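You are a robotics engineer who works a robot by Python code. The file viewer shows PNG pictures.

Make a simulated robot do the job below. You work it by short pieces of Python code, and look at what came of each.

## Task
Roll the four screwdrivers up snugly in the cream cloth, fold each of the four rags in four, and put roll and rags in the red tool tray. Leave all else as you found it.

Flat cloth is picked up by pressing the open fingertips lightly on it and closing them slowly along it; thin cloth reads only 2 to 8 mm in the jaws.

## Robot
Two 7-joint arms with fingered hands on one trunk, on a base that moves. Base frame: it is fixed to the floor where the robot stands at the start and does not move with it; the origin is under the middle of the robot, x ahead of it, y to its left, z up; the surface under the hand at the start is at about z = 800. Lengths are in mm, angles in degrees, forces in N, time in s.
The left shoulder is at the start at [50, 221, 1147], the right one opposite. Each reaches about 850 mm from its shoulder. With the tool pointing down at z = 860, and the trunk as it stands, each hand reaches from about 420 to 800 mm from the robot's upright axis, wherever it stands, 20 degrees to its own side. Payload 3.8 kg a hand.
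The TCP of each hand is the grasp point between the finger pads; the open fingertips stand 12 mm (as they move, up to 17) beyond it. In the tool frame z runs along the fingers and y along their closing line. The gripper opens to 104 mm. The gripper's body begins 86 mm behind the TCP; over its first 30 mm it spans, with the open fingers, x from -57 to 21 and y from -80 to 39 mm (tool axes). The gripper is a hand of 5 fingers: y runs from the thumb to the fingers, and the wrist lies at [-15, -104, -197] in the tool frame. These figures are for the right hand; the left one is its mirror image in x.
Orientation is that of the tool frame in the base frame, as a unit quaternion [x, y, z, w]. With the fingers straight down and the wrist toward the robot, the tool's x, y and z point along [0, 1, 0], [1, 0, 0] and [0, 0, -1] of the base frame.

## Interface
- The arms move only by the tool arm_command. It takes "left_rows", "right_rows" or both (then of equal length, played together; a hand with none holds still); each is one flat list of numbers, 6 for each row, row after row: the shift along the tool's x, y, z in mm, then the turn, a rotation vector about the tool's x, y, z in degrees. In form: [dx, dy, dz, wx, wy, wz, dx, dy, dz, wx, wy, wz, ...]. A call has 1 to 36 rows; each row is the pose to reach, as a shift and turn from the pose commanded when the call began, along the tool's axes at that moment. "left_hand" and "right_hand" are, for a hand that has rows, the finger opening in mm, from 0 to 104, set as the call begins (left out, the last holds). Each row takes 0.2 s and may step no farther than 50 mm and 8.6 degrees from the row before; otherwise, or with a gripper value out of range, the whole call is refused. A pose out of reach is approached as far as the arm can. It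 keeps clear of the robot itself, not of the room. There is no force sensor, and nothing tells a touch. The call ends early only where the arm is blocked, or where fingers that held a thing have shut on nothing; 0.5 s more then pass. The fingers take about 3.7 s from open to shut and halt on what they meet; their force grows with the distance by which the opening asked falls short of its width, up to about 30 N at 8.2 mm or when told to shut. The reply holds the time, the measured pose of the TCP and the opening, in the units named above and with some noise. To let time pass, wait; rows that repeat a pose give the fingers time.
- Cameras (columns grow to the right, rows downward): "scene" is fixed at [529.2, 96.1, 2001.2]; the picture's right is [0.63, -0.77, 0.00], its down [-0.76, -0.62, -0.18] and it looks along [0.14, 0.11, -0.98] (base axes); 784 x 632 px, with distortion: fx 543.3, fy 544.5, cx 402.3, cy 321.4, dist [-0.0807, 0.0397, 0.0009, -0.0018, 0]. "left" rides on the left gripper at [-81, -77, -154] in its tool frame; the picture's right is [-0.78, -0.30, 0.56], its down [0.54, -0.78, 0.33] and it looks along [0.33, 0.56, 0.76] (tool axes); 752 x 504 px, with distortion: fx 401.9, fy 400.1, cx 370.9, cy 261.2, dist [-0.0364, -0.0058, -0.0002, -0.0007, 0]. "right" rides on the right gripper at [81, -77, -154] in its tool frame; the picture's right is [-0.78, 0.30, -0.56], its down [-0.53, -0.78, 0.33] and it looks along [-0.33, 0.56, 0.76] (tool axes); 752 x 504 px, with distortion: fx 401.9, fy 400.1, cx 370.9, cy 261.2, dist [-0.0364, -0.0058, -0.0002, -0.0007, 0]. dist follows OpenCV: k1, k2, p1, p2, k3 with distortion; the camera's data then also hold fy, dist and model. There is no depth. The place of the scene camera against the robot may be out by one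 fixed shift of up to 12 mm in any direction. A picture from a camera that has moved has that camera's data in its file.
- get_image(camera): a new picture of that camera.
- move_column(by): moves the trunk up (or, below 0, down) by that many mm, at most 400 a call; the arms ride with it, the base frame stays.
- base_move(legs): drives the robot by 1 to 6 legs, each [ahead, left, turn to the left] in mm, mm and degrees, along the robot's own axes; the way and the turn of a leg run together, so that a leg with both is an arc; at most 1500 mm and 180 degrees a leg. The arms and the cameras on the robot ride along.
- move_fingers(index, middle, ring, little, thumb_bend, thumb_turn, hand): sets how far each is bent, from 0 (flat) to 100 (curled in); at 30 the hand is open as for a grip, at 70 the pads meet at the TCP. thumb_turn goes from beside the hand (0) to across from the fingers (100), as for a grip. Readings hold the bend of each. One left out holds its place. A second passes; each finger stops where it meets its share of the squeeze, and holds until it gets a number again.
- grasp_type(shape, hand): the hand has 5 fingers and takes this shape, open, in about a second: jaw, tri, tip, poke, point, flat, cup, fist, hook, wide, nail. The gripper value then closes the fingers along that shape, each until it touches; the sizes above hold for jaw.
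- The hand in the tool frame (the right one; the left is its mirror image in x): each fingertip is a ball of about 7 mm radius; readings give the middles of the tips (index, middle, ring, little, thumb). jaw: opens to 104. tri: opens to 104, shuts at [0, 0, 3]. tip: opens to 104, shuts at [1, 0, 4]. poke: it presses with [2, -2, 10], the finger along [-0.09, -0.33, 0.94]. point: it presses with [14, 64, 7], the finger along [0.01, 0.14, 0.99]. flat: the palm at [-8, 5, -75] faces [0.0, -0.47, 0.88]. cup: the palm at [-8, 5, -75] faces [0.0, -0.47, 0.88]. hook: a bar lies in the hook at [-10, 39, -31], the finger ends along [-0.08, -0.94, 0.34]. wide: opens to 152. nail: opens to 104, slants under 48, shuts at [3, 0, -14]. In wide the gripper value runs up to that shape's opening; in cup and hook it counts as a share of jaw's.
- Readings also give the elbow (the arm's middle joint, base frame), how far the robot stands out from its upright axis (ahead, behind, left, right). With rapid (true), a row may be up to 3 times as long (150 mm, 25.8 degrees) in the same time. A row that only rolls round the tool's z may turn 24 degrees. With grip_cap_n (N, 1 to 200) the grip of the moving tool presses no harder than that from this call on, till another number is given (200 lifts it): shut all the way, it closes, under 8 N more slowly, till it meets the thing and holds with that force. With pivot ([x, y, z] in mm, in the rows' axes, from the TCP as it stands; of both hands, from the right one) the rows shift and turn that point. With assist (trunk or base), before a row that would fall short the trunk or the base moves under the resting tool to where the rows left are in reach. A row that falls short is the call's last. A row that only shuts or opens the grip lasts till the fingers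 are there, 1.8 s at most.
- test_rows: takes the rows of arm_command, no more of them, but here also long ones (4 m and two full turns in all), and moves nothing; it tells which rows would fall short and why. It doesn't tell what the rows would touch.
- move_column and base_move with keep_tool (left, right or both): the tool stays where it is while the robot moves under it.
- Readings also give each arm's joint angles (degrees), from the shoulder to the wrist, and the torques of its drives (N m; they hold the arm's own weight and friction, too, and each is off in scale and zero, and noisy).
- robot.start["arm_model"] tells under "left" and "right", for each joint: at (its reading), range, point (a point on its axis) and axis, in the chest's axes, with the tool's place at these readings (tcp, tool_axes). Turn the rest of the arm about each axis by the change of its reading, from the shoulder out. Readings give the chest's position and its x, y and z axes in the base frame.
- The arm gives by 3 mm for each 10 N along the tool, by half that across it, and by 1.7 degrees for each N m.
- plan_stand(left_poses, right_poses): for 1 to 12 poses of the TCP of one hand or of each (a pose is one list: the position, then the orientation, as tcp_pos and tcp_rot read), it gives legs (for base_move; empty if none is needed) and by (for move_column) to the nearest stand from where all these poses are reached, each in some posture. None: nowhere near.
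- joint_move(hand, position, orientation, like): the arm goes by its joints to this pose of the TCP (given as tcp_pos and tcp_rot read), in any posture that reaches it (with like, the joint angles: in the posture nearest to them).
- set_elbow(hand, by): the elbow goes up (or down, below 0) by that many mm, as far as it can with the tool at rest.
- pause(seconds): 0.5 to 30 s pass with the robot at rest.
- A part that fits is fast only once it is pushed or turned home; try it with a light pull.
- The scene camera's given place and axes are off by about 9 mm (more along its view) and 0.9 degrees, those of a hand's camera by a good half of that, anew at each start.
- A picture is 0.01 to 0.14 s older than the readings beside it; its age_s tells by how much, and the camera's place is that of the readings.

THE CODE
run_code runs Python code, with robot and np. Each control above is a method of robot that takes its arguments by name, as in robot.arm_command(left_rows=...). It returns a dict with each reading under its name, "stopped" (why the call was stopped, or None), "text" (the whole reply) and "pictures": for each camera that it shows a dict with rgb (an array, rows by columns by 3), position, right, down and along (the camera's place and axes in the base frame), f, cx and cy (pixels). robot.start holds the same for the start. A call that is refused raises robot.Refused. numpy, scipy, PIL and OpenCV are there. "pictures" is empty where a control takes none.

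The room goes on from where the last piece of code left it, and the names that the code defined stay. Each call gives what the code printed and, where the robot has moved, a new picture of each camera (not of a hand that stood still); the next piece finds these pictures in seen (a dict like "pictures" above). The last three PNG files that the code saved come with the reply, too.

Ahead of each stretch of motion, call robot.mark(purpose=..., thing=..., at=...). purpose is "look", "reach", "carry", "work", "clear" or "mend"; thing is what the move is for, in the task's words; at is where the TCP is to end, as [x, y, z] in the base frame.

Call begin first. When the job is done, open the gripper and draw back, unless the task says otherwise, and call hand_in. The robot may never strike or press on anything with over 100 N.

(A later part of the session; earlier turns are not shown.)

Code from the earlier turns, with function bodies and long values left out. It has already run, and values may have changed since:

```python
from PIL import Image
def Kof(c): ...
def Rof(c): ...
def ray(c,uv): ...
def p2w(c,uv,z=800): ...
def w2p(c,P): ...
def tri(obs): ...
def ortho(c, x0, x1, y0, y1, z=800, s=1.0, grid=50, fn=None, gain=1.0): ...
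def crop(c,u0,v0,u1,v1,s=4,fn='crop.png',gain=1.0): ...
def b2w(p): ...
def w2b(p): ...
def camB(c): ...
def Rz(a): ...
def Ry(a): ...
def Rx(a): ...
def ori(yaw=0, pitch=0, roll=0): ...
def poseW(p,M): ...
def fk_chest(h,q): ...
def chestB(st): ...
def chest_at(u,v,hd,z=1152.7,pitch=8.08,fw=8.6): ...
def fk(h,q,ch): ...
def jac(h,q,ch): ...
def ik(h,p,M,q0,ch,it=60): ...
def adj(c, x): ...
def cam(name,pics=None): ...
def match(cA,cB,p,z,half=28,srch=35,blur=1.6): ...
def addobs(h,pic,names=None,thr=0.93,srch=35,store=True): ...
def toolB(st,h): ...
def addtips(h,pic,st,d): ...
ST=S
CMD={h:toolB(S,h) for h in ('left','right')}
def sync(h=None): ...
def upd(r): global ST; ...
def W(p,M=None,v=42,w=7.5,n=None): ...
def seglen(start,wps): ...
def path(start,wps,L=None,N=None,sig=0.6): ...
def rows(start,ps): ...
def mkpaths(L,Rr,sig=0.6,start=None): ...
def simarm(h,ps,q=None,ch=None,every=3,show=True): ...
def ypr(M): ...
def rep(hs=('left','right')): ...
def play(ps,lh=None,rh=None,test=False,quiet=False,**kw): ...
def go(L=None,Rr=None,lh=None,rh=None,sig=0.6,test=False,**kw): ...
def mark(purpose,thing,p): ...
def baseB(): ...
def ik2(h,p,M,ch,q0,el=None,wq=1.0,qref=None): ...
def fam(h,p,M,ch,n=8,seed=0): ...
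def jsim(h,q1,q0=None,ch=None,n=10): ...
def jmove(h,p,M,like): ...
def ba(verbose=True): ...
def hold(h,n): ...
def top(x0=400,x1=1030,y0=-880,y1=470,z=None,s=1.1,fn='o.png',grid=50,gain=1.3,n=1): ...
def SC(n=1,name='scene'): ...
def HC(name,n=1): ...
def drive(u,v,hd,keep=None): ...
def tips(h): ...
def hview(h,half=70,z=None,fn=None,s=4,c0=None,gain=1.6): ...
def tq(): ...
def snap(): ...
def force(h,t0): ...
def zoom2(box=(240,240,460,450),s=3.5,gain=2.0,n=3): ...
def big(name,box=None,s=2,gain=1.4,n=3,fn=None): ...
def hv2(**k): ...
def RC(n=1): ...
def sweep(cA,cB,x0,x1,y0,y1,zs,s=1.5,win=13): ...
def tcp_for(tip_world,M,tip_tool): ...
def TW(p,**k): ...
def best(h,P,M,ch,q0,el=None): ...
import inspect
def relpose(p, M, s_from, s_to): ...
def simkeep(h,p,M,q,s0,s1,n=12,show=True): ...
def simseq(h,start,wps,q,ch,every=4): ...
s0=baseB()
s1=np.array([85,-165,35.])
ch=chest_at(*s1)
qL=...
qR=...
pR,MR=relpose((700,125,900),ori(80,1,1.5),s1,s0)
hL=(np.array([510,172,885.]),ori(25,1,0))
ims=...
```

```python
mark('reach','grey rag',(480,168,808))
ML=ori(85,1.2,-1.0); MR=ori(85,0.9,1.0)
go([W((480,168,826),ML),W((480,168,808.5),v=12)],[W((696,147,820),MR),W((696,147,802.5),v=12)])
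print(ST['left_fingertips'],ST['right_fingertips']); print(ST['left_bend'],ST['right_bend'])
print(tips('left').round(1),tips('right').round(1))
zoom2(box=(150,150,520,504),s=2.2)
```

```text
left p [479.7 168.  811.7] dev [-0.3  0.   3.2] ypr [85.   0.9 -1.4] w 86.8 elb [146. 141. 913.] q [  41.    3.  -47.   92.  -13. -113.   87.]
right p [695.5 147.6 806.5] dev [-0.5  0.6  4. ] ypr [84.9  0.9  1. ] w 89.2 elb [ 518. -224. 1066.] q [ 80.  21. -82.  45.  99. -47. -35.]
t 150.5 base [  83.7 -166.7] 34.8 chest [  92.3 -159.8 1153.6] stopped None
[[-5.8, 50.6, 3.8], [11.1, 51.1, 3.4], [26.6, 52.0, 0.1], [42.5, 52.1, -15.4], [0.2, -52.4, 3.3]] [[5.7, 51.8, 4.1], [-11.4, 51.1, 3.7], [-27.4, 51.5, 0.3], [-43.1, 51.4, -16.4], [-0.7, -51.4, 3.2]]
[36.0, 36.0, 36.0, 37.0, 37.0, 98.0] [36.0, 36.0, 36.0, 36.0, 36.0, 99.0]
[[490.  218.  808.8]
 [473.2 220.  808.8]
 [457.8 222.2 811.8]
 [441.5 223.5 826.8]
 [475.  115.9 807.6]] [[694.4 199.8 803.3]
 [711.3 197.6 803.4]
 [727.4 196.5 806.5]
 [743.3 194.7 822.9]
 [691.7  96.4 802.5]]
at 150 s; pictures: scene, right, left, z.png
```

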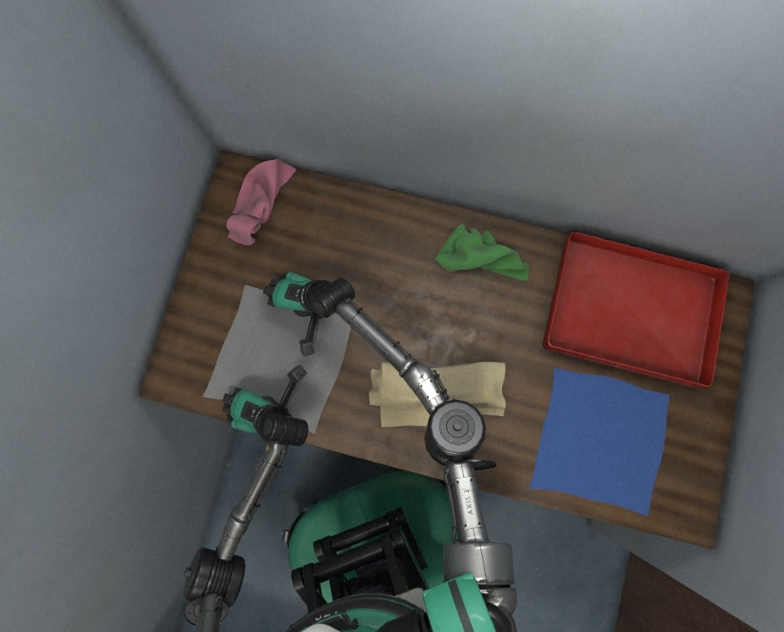

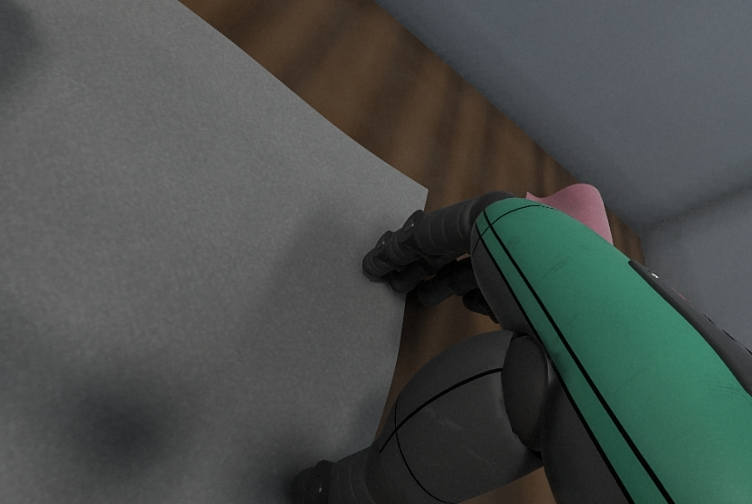

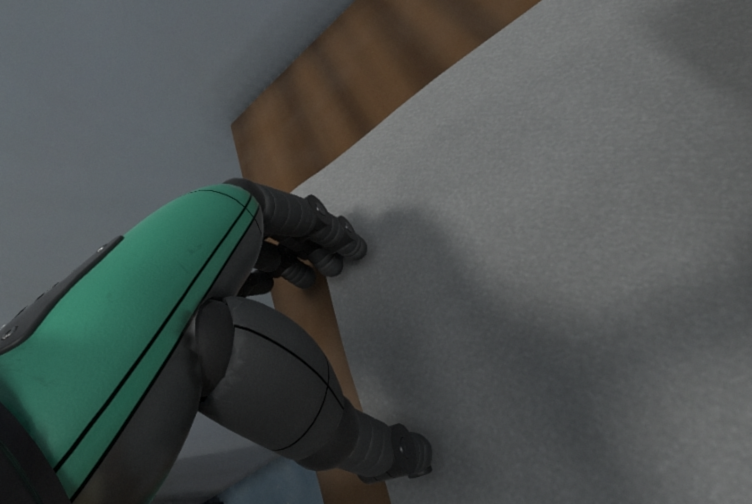

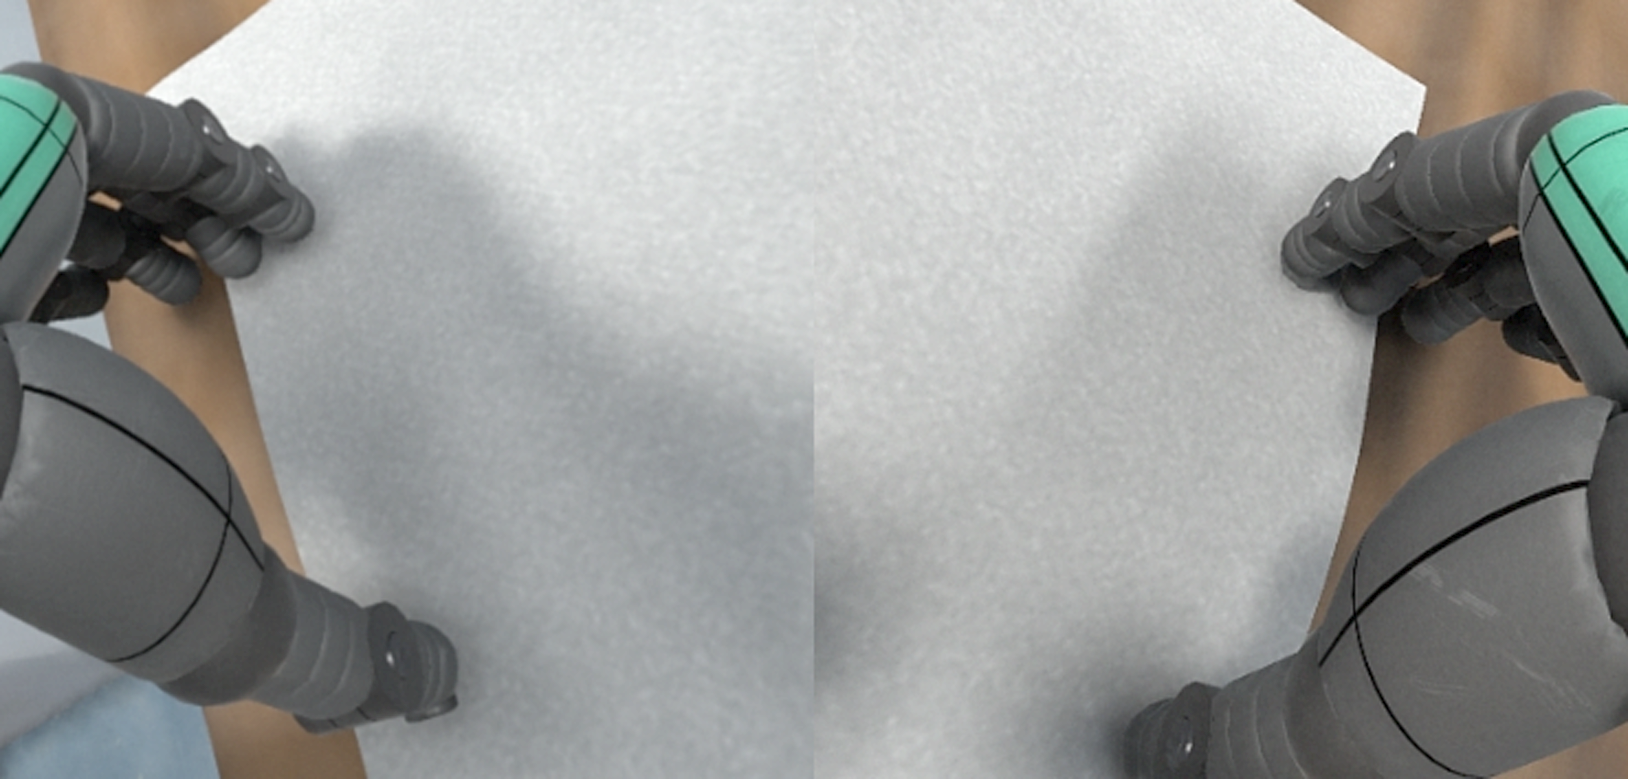

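```python
mark('work','grey rag',(480,168,807))
T0=snap()
ML=ori(85,0.7,-1.0)
go([W((480,168,806.5),ML,n=1)],[W((696,147,801.5),MR,n=1)],sig=0)
print(np.array(ST['left_joint torques'])-T0['left'],np.array(ST['right_joint torques'])-T0['right'])
print(force('left',T0),force('right',T0))
print(tips('left').round(1)[[0,1,4]],tips('right').round(1)[[0,1,4]])
```

```text
left p [479.8 167.9 811.4] dev [-0.2 -0.1  4.9] ypr [85.2  0.7 -1.2] w 86.8 elb [147. 141. 913.] q [  41.    3.  -47.   92.  -13. -113.   86.]
right p [695.7 147.  806.2] dev [-0.3 -0.   4.7] ypr [85.   0.8  1. ] w 86.8 elb [ 518. -224. 1066.] q [ 80.  21. -82.  45.  99. -47. -35.]
t 151.2 base [  83.7 -166.7] 34.8 chest [  92.4 -160.  1153.5] stopped None
[-1.3  0.5 -0.7 -0.8  0.3  0.   0. ] [-0.4 -0.3 -0.1  0.1  0.2 -0.1  0. ]
[-0.3  0.2  3. ] [ 0.9 -0.1  0.1]
[[489.9 217.8 808.4]
 [472.9 220.1 808.3]
 [475.3 115.7 807.4]] [[694.5 199.1 802.9]
 [710.9 196.8 803.7]
 [691.8  95.8 802.3]]
at 151 s; pictures: scene
```

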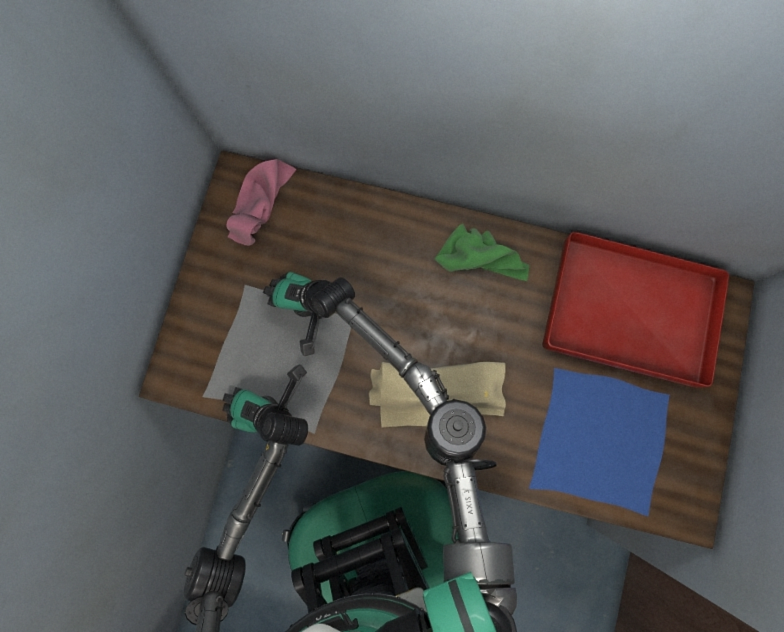

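```python
go([hold('left',6)],[hold('right',6)],lh=56,rh=56,sig=0)
print(ST['left_fingertips'],ST['right_fingertips'])
top(400,760,-20,340,s=2,n=2)
```

```text
left p [479.7 168.5 811.2] dev [-0.3  0.5  4.7] ypr [85.2  0.9 -1.3] w 23.5 elb [146. 141. 913.] q [  41.    3.  -47.   92.  -13. -113.   86.]
right p [695.6 148.7 806.1] dev [-0.4  1.7  4.6] ypr [84.9  1.3  1. ] w 27.5 elb [ 518. -224. 1065.] q [ 80.  21. -81.  46.  99. -47. -35.]
t 153.5 base [  83.7 -166.7] 34.8 chest [  92.2 -159.8 1153.4] stopped None
[[-5.5, 16.0, 3.1], [9.6, 19.3, 3.2], [26.4, 12.3, 0.1], [43.0, 15.3, -12.1], [-1.2, -14.1, 1.9]] [[6.4, 17.5, 3.6], [-11.4, 18.6, 3.8], [-27.1, 13.7, 0.9], [-42.4, 16.2, -12.3], [1.1, -17.4, 0.3]]
at 154 s; pictures: scene, right, left, o.png
```

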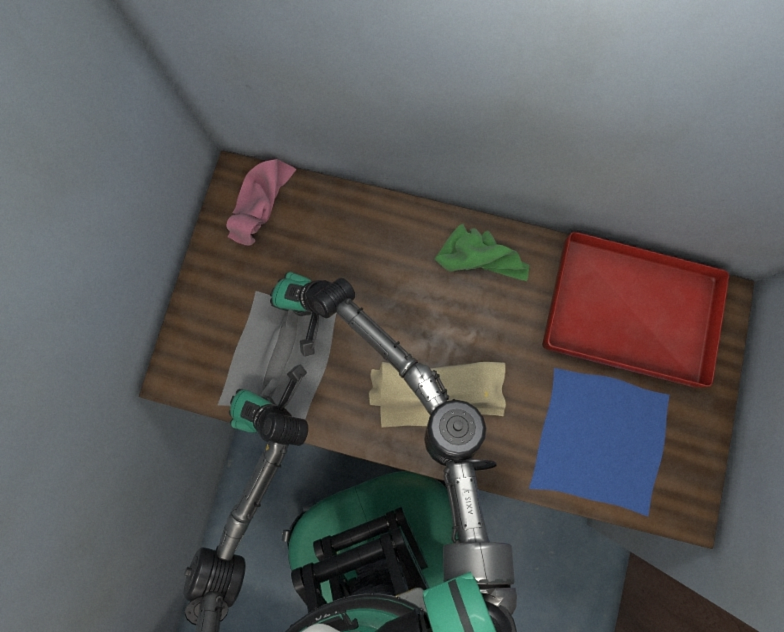

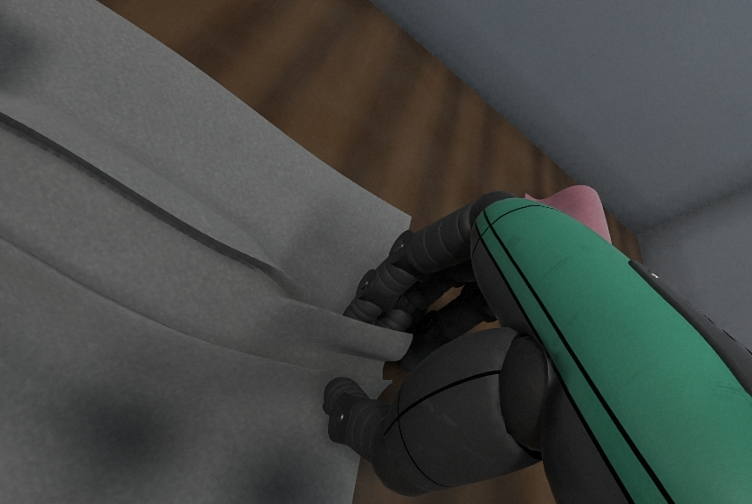

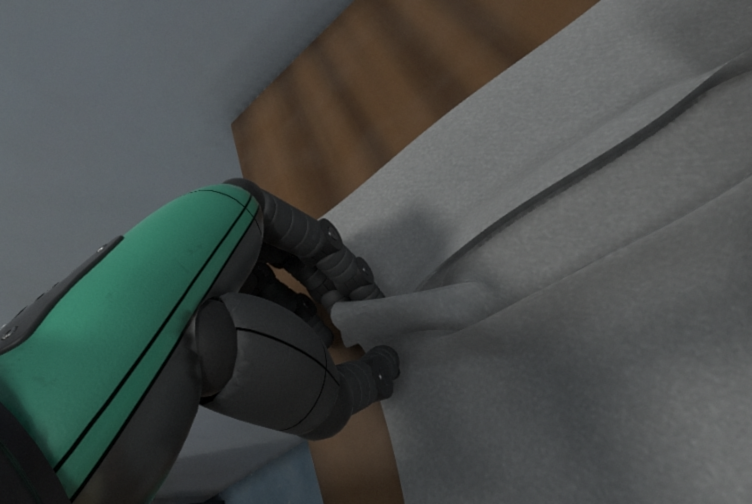

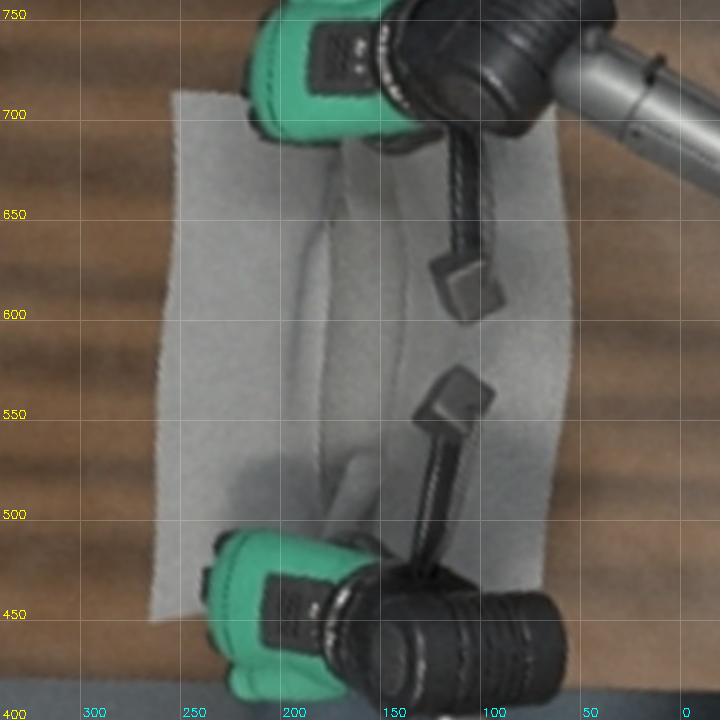

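```python
go([W((480,168,809.5),n=5)],[W((696,147,804.5),n=5)],lh=0,rh=0,sig=0,grip_cap_n=25)
L=[W((478,168,850),ori(85,4,-1),v=20),W((455,200,910),ori(87,18,-1),v=25)]
Rr=[W((696,147,845),ori(85,4,1),v=20),W((673.5,187,905),ori(87,18,1),v=25)]
go(L,Rr,test=True)
```

```text
left p [481.3 167.2 811.9] dev [ 1.3 -0.8  2.4] ypr [85.1  0.9 -1.2] w 6.8 elb [147. 141. 914.] q [  41.    3.  -47.   92.  -13. -113.   86.]
right p [696.1 147.1 806.4] dev [0.1 0.1 1.9] ypr [85.1  1.2  1.1] w 4.0 elb [ 519. -226. 1065.] q [ 80.  21. -81.  46.  99. -47. -35.]
t 155.2 base [  83.7 -166.7] 34.8 chest [  93.5 -159.8 1153.4] stopped None
left 0 [479.5 168.  819. ] q [  39.    0.  -44.   92.  -19. -113.   82.] err 0.0 0.0 elb [146. 124. 907.] wr [ 452.   61. 1013.]
left 3 [471.  177.8 868.2] q [  32.  -10.  -35.   97.  -42. -112.   67.] err 0.0 0.0 elb [150.  70. 898.] wr [ 443.   48. 1048.]
left 6 [455. 200. 910.] q [  32.   -8.  -37.  102.  -52. -113.   62.] err 0.0 0.0 elb [147.  76. 897.] wr [ 428.   41. 1065.]
right 0 [696. 147. 814.] q [ 81.  22. -81.  48.  98. -47. -34.] err 0.1 0.0 elb [ 521. -231. 1068.] wr [ 705.   36. 1008.]
right 3 [689.1 159.2 863.2] q [ 82.  27. -79.  57.  99. -44. -31.] err 0.0 0.0 elb [ 530. -255. 1078.] wr [ 698.   27. 1043.]
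right 6 [673.5 187.  905. ] q [ 81.  29. -75.  63. 101. -39. -33.] err 0.0 0.0 elb [ 532. -266. 1076.] wr [ 684.   26. 1060.]
7 rows: every row is in reach
left fingertips at the last pose, as now bent (base frame): [[327.0, 386.0, 909.0], [315.0, 379.0, 910.0], [300.0, 369.0, 911.0], [286.0, 361.0, 922.0], [329.0, 371.0, 908.0]]
right fingertips at the last pose, as now bent (base frame): [[515.0, 456.0, 904.0], [538.0, 467.0, 904.0], [554.0, 470.0, 905.0], [570.0, 474.0, 918.0], [528.0, 451.0, 904.0]]
at 155 s; pictures: scene, right, left
```

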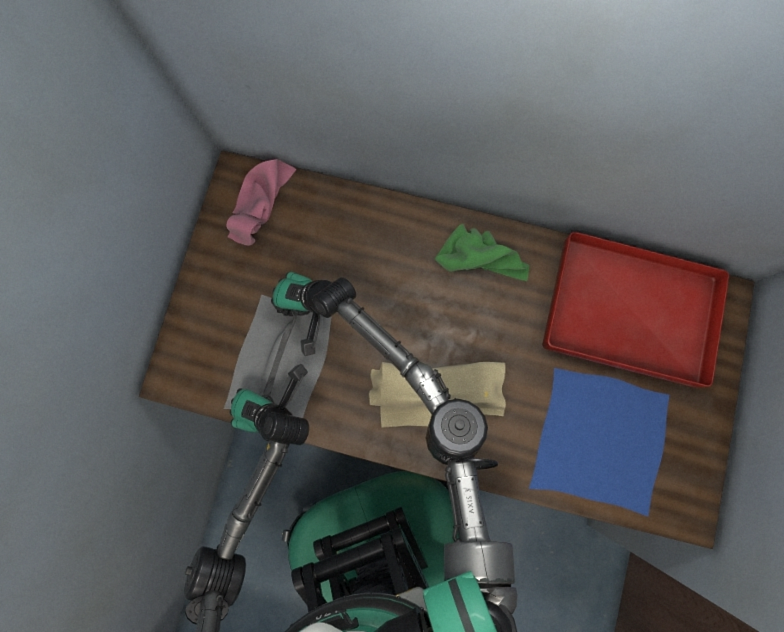

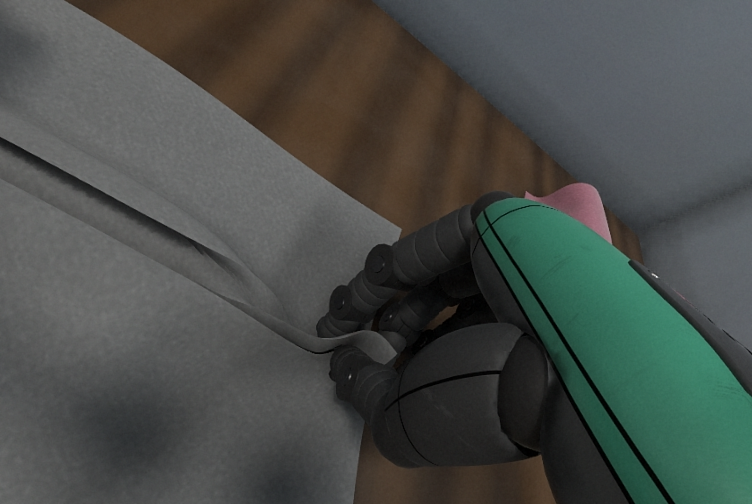

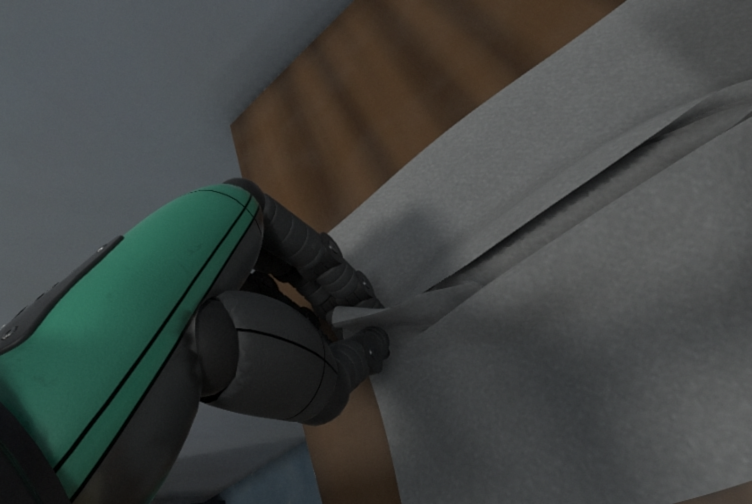

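```python
L=[W((478,168,850),ori(85,4,-1),v=20),W((453,200,912),ori(87,18,-1),v=25)]
Rr=[W((697,147,845),ori(85,4,1),v=20),W((674.5,187,907),ori(87,18,1),v=25)]
go(L,Rr)
top(380,760,-20,360,s=2,n=2,z=880)
```

```text
left p [453.  200.  911.8] dev [-0.  -0.  -0.2] ypr [87.2 17.8 -1.2] w 2.2 elb [148.  91. 899.] q [  34.   -6.  -39.  103.  -48. -115.   64.]
right p [674.2 186.9 907.4] dev [-0.3 -0.1  0.4] ypr [87.  17.8  0.9] w 0.0 elb [ 534. -267. 1081.] q [ 82.  30. -77.  64. 102. -38. -32.]
t 158.4 base [  83.7 -166.7] 34.8 chest [  93.9 -159.1 1153. ] stopped None
at 159 s; pictures: scene, right, left, o.png
```

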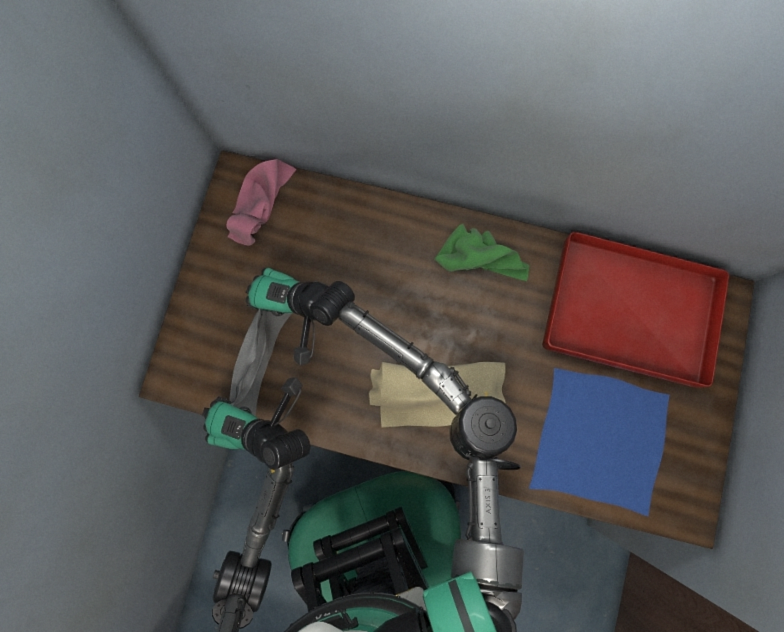

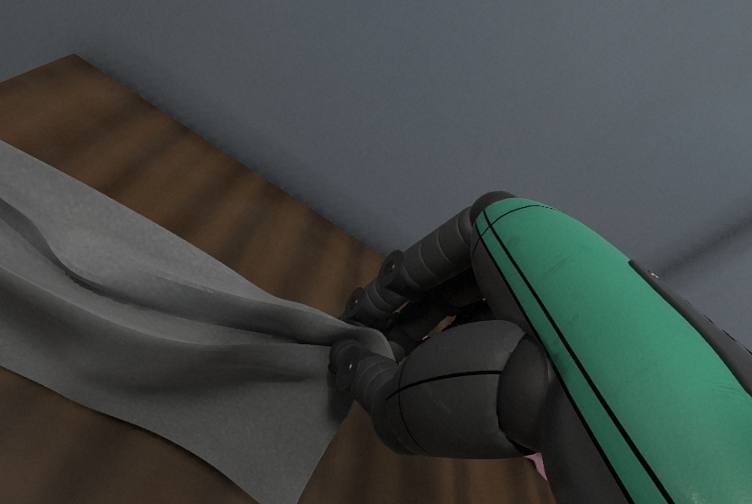

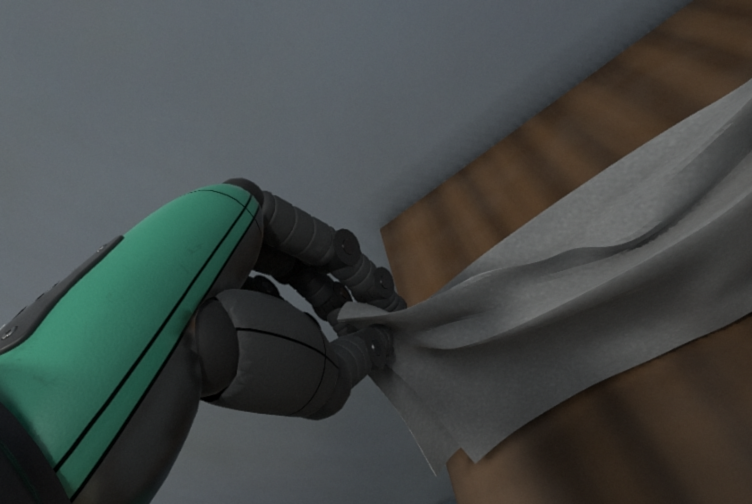

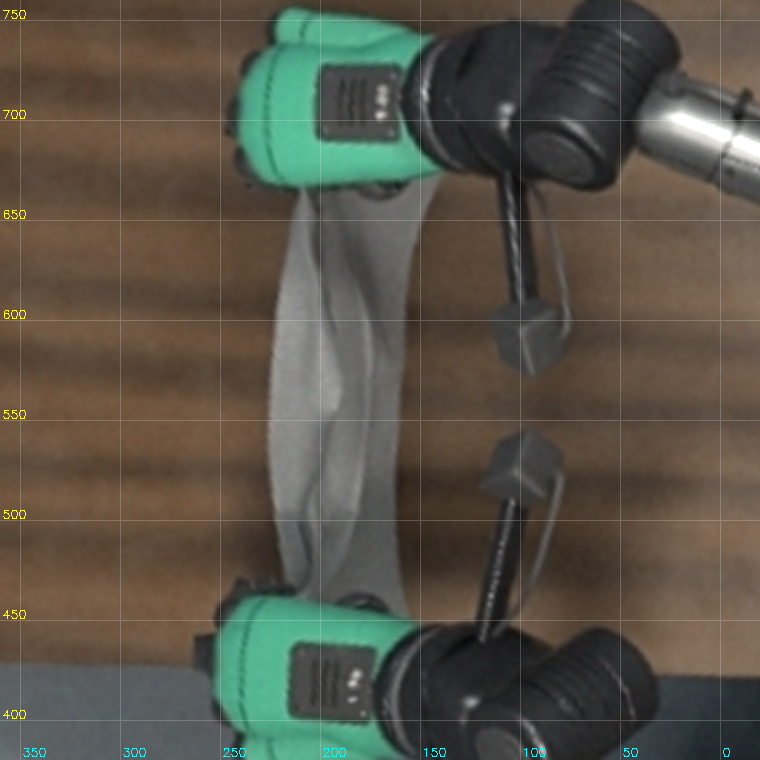

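```python
def pair(pts,du=226,dz=-5,dv=-4,yaw=90,roll=1):
    L=[W((u,v,z),ori(yaw,pt,-roll),v=s) for u,v,z,pt,s in pts]; Rr=[W((u+du,v+dv,z+dz),ori(yaw,pt,roll),v=s) for u,v,z,pt,s in pts]
    return L,Rr
L1,R1=pair([(440,225,930,22,30),(414,290,930,24,30)])
L2,R2=pair([(414,255,893,27,22),(414,212,850,30,22),(414,178,824,33,18)])
go(L1+L2,R1+R2,test=True)
```

```text
left 0 [447.8 210.1 919. ] q [  34.   -5.  -38.  103.  -50. -115.   63.] err 0.0 0.0 elb [147.  94. 899.] wr [ 424.   46. 1070.]
left 3 [419.4 275.4 928.8] q [  33.    2.  -34.  108.  -49. -112.   60.] err 0.0 0.0 elb [122. 126. 894.] wr [ 401.  101. 1067.]
left 6 [414.  254.1 892.3] q [  28.    3.  -38.  107.  -53. -110.   67.] err 0.0 0.0 elb [100. 114. 881.] wr [ 396.   72. 1020.]
left 9 [414.  211.3 850.2] q [  24.    2.  -45.  102.  -59. -110.   75.] err 0.0 0.0 elb [ 89.  93. 872.] wr [396.  22. 968.]
left 12 [414. 178. 824.] q [  22.   -0.  -50.   97.  -63. -111.   81.] err 0.1 0.0 elb [ 86.  76. 869.] wr [395. -17. 932.]
right 0 [671.  200.6 914. ] q [ 82.  27. -76.  61. 104. -38. -36.] err 0.0 0.0 elb [ 531. -256. 1079.] wr [ 684.   36. 1065.]
right 3 [645.4 271.4 923.8] q [ 82.  14. -73.  49. 107. -37. -42.] err 0.0 0.0 elb [ 510. -194. 1077.] wr [ 664.   97. 1062.]
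right 6 [640.  250.1 887.3] q [ 75.  20. -71.  56. 108. -31. -46.] err 0.0 0.0 elb [ 513. -226. 1046.] wr [ 658.   68. 1015.]
right 9 [640.  207.3 845.2] q [ 66.  27. -66.  64. 112. -28. -56.] err 0.0 0.0 elb [ 509. -271. 1012.] wr [658.  18. 963.]
right 12 [640. 174. 819.] q [ 57.  31. -60.  68. 117. -28. -67.] err 0.0 0.0 elb [ 498. -302.  987.] wr [658. -21. 927.]
13 rows: every row is in reach
left fingertips at the last pose, as now bent (base frame): [[308.0, 350.0, 824.0], [286.0, 341.0, 825.0], [274.0, 328.0, 825.0], [262.0, 316.0, 835.0], [302.0, 336.0, 821.0]]
right fingertips at the last pose, as now bent (base frame): [[494.0, 438.0, 820.0], [515.0, 439.0, 818.0], [530.0, 441.0, 819.0], [546.0, 444.0, 829.0], [502.0, 426.0, 817.0]]
at 160 s; pictures: scene
```

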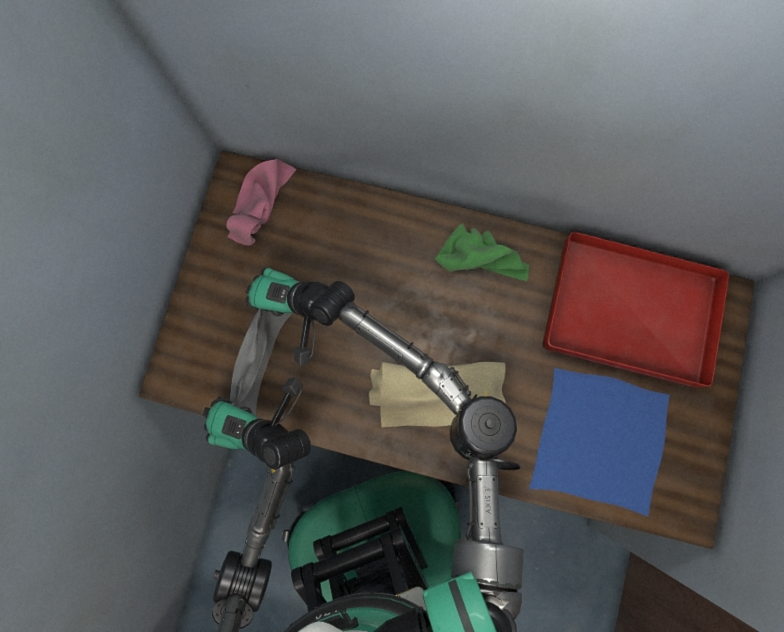

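```python
mark('work','grey rag',(414,178,824))
go(L1,R1)
```

```text
left p [414.5 289.3 928.9] dev [ 0.5 -0.7 -1.1] ypr [90.1 23.8 -0.9] w 2.0 elb [117. 133. 894.] q [  33.    4.  -32.  108.  -48. -111.   60.]
right p [640.4 285.9 924.8] dev [ 0.4 -0.1 -0.2] ypr [90.3 24.   0.8] w 0.0 elb [ 501. -178. 1076.] q [ 82.  11. -71.  45. 105. -37. -43.]
t 161.4 base [  83.7 -166.7] 34.8 chest [  94.  -159.3 1153. ] stopped None
at 161 s; pictures: scene, right, left
```

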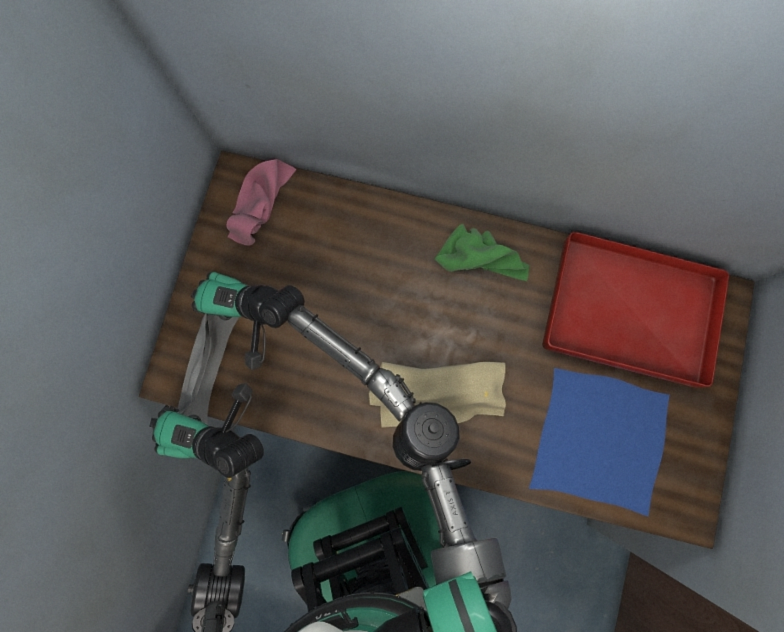

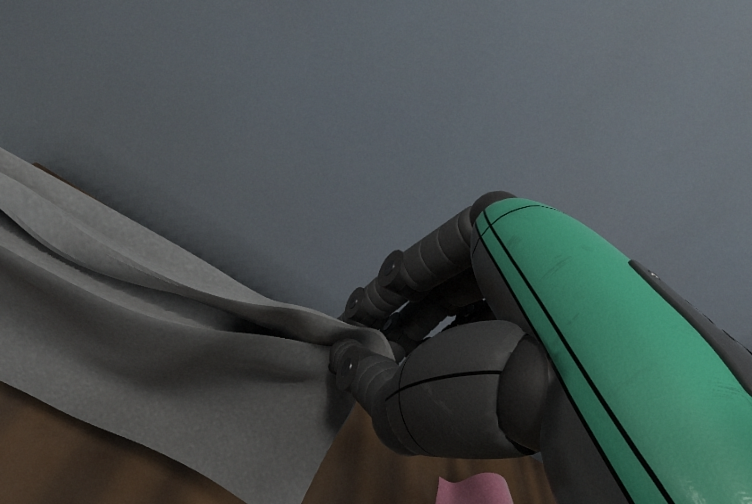

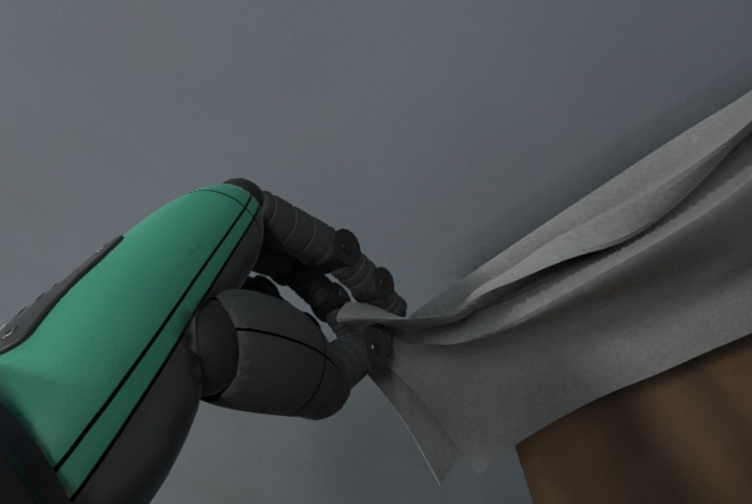

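```python
go(L2,R2)
top(360,720,0,360,s=2,n=2)
```

```text
left p [415.7 176.6 823.2] dev [ 1.7 -1.4 -0.8] ypr [89.7 33.1 -1. ] w 1.0 elb [ 87.  77. 870.] q [  22.   -0.  -51.   97.  -63. -111.   81.]
right p [638.6 173.7 818.3] dev [-1.4 -0.3 -0.7] ypr [90.  33.   1.2] w 0.0 elb [ 496. -302.  984.] q [ 56.  30. -58.  68. 116. -29. -66.]
t 164.8 base [  83.7 -166.7] 34.8 chest [  93.5 -159.4 1153.6] stopped None
at 165 s; pictures: scene, right, left, o.png
```

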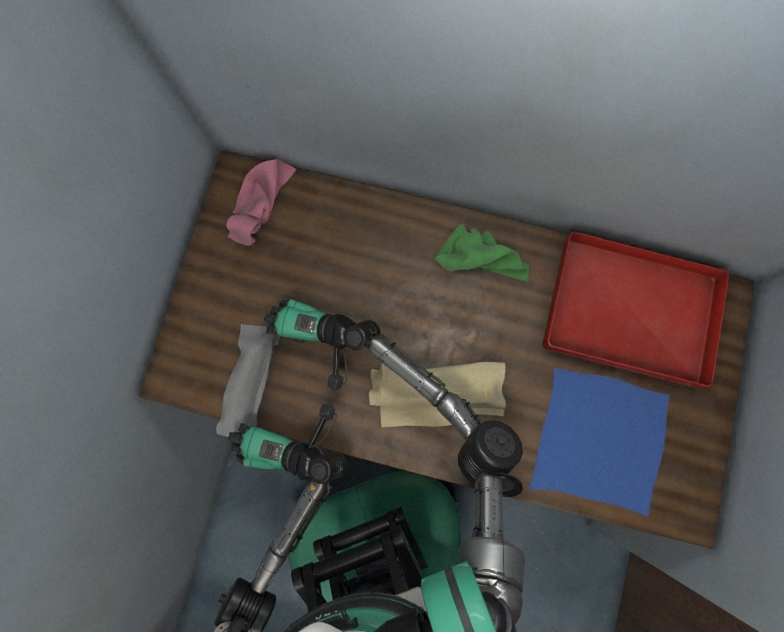

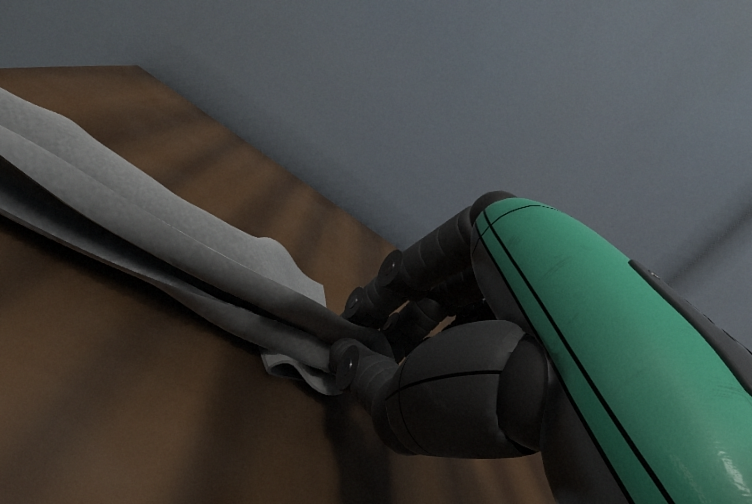

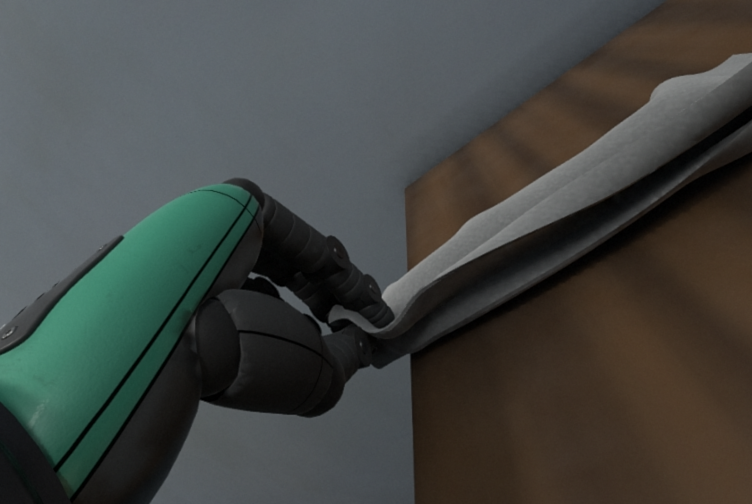

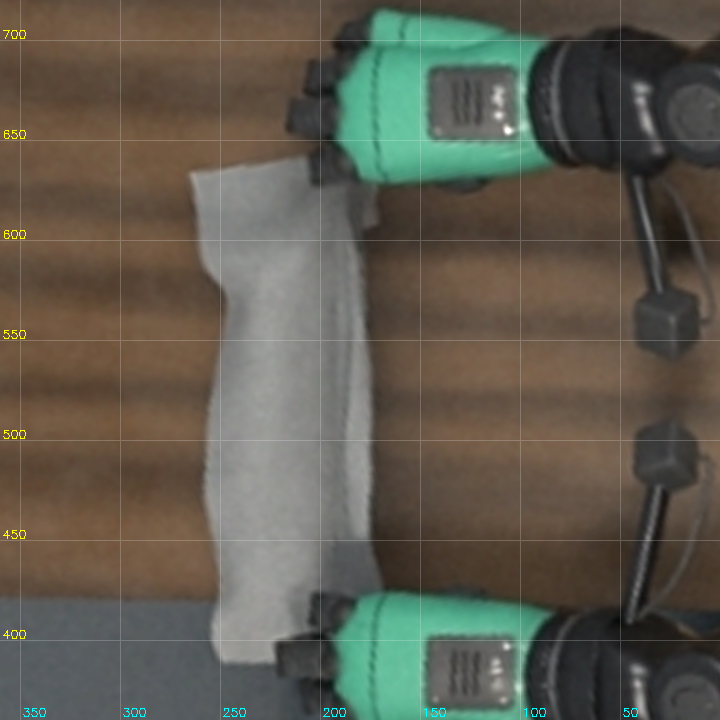

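```python
zoom2(box=(230,240,450,420),s=4,gain=2.2)
def toolray(h,px):
    c=HC(h); p,M=toolB(ST,h); a=p2w(c,np.array(px,float),700.); o=c['position']
    d=M.T@(np.ravel(a)-o); o=M.T@(o-p); return o,d/np.linalg.norm(d)
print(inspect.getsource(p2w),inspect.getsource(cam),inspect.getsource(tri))
for h,px in (('left',(330,318)),('right',(392,350))):
    o,d=toolray(h,px)
    print(h,[ (o+d*t).round() for t in (160,170,180,190,200)])
print(ST['left_fingertips'],ST['right_fingertips'])
```

```text
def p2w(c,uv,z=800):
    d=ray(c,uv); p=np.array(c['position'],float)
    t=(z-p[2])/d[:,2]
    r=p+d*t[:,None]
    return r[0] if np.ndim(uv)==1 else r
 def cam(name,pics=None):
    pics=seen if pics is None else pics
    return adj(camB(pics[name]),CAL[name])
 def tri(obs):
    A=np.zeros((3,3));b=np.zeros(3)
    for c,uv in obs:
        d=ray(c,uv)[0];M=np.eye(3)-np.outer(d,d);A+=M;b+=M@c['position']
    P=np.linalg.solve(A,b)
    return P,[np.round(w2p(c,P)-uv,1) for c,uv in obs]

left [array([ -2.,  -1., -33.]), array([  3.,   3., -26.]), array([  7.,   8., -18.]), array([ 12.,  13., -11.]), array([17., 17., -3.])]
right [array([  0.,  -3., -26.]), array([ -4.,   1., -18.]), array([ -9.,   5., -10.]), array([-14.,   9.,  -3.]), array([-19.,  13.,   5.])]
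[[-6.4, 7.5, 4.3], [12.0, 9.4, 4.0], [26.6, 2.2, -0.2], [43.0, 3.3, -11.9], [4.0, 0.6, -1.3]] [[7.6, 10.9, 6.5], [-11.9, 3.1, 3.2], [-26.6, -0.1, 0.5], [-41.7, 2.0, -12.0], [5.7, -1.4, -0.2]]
at 165 s; pictures: z.png
```

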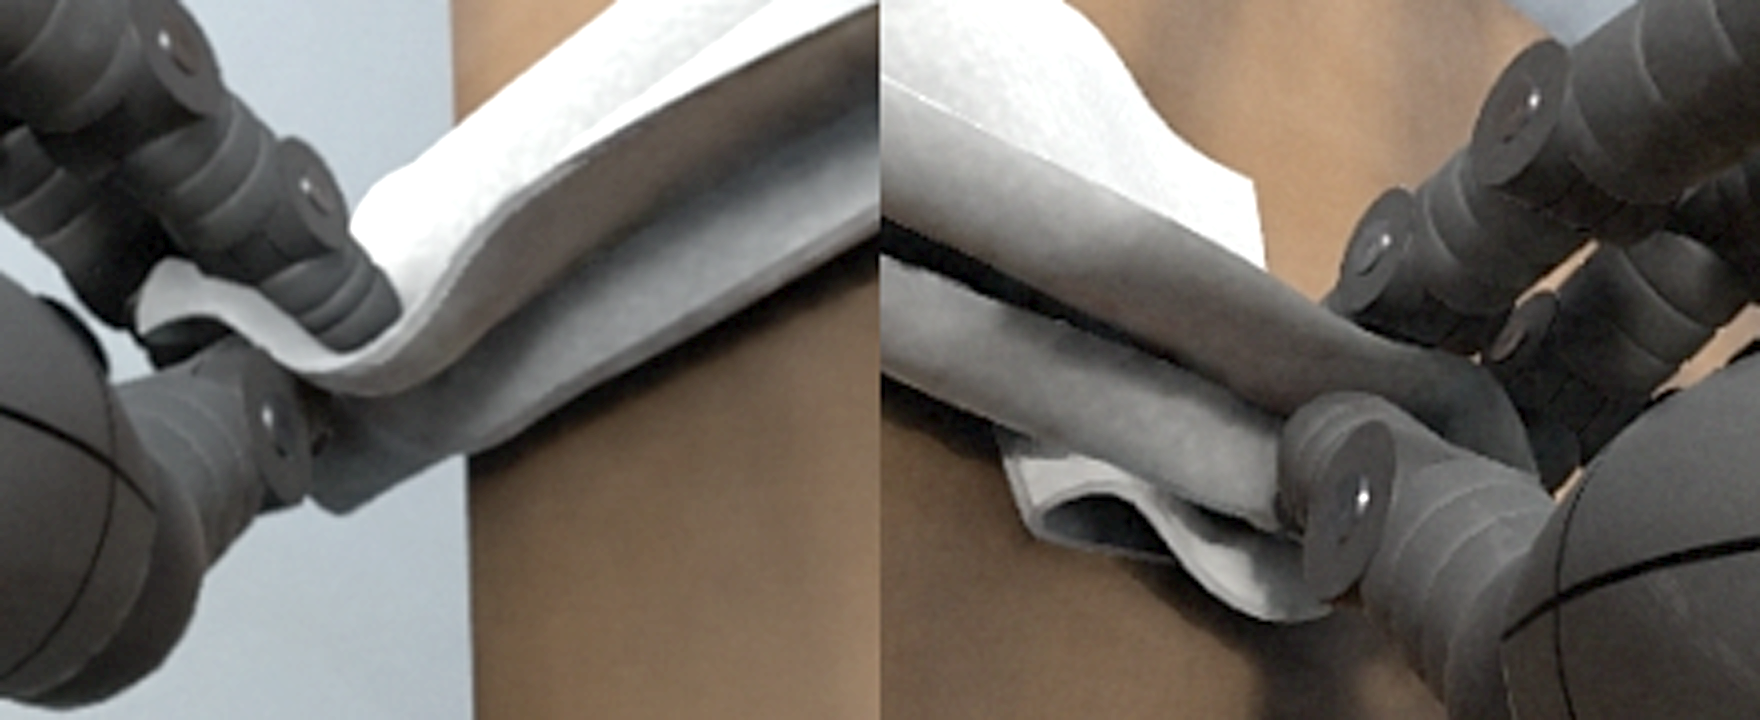

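```python
mark('mend','grey rag',(416,164,830))
ML=CMD['left'][1]; MR=CMD['right'][1]
go([W((417,174,815.5),v=10)],[W((638,170,810),v=10)])
pl=CMD['left'][0]-ML[:,2]*15; pr=CMD['right'][0]-MR[:,2]*15
go([hold('left',3),W(pl,n=2)],[hold('right',3),W(pr,n=2)],lh=16,rh=16,sig=0)
zoom2(box=(230,240,450,420),s=4,gain=2.2)
```

```text
left p [417.5 173.3 815. ] dev [ 0.5 -0.7 -0.5] ypr [89.7 33.  -0.9] w 1.0 elb [ 87.  73. 870.] q [  22.   -1.  -51.   95.  -63. -110.   82.]
right p [637.1 170.2 810. ] dev [-0.9  0.2  0. ] ypr [89.9 32.9  1.2] w 0.0 elb [ 493. -304.  980.] q [ 55.  30. -58.  68. 116. -29. -67.]
t 165.9 base [  83.7 -166.7] 34.8 chest [  93.3 -159.5 1153.6] stopped None
left p [416.9 165.4 827. ] dev [ 0.2 -0.4 -1.1] ypr [89.6 33.  -0.9] w 17.0 elb [ 91.  70. 871.] q [  22.   -2.  -52.   96.  -64. -112.   80.]
right p [638.5 161.9 822.3] dev [ 0.2  0.  -0.3] ypr [89.9 32.9  1.2] w 18.5 elb [ 497. -316.  985.] q [ 56.  33. -58.  71. 115. -29. -64.]
t 168.1 base [  83.8 -166.7] 34.8 chest [  93.5 -159.5 1153.5] stopped None
at 168 s; pictures: scene, right, left, z.png
```

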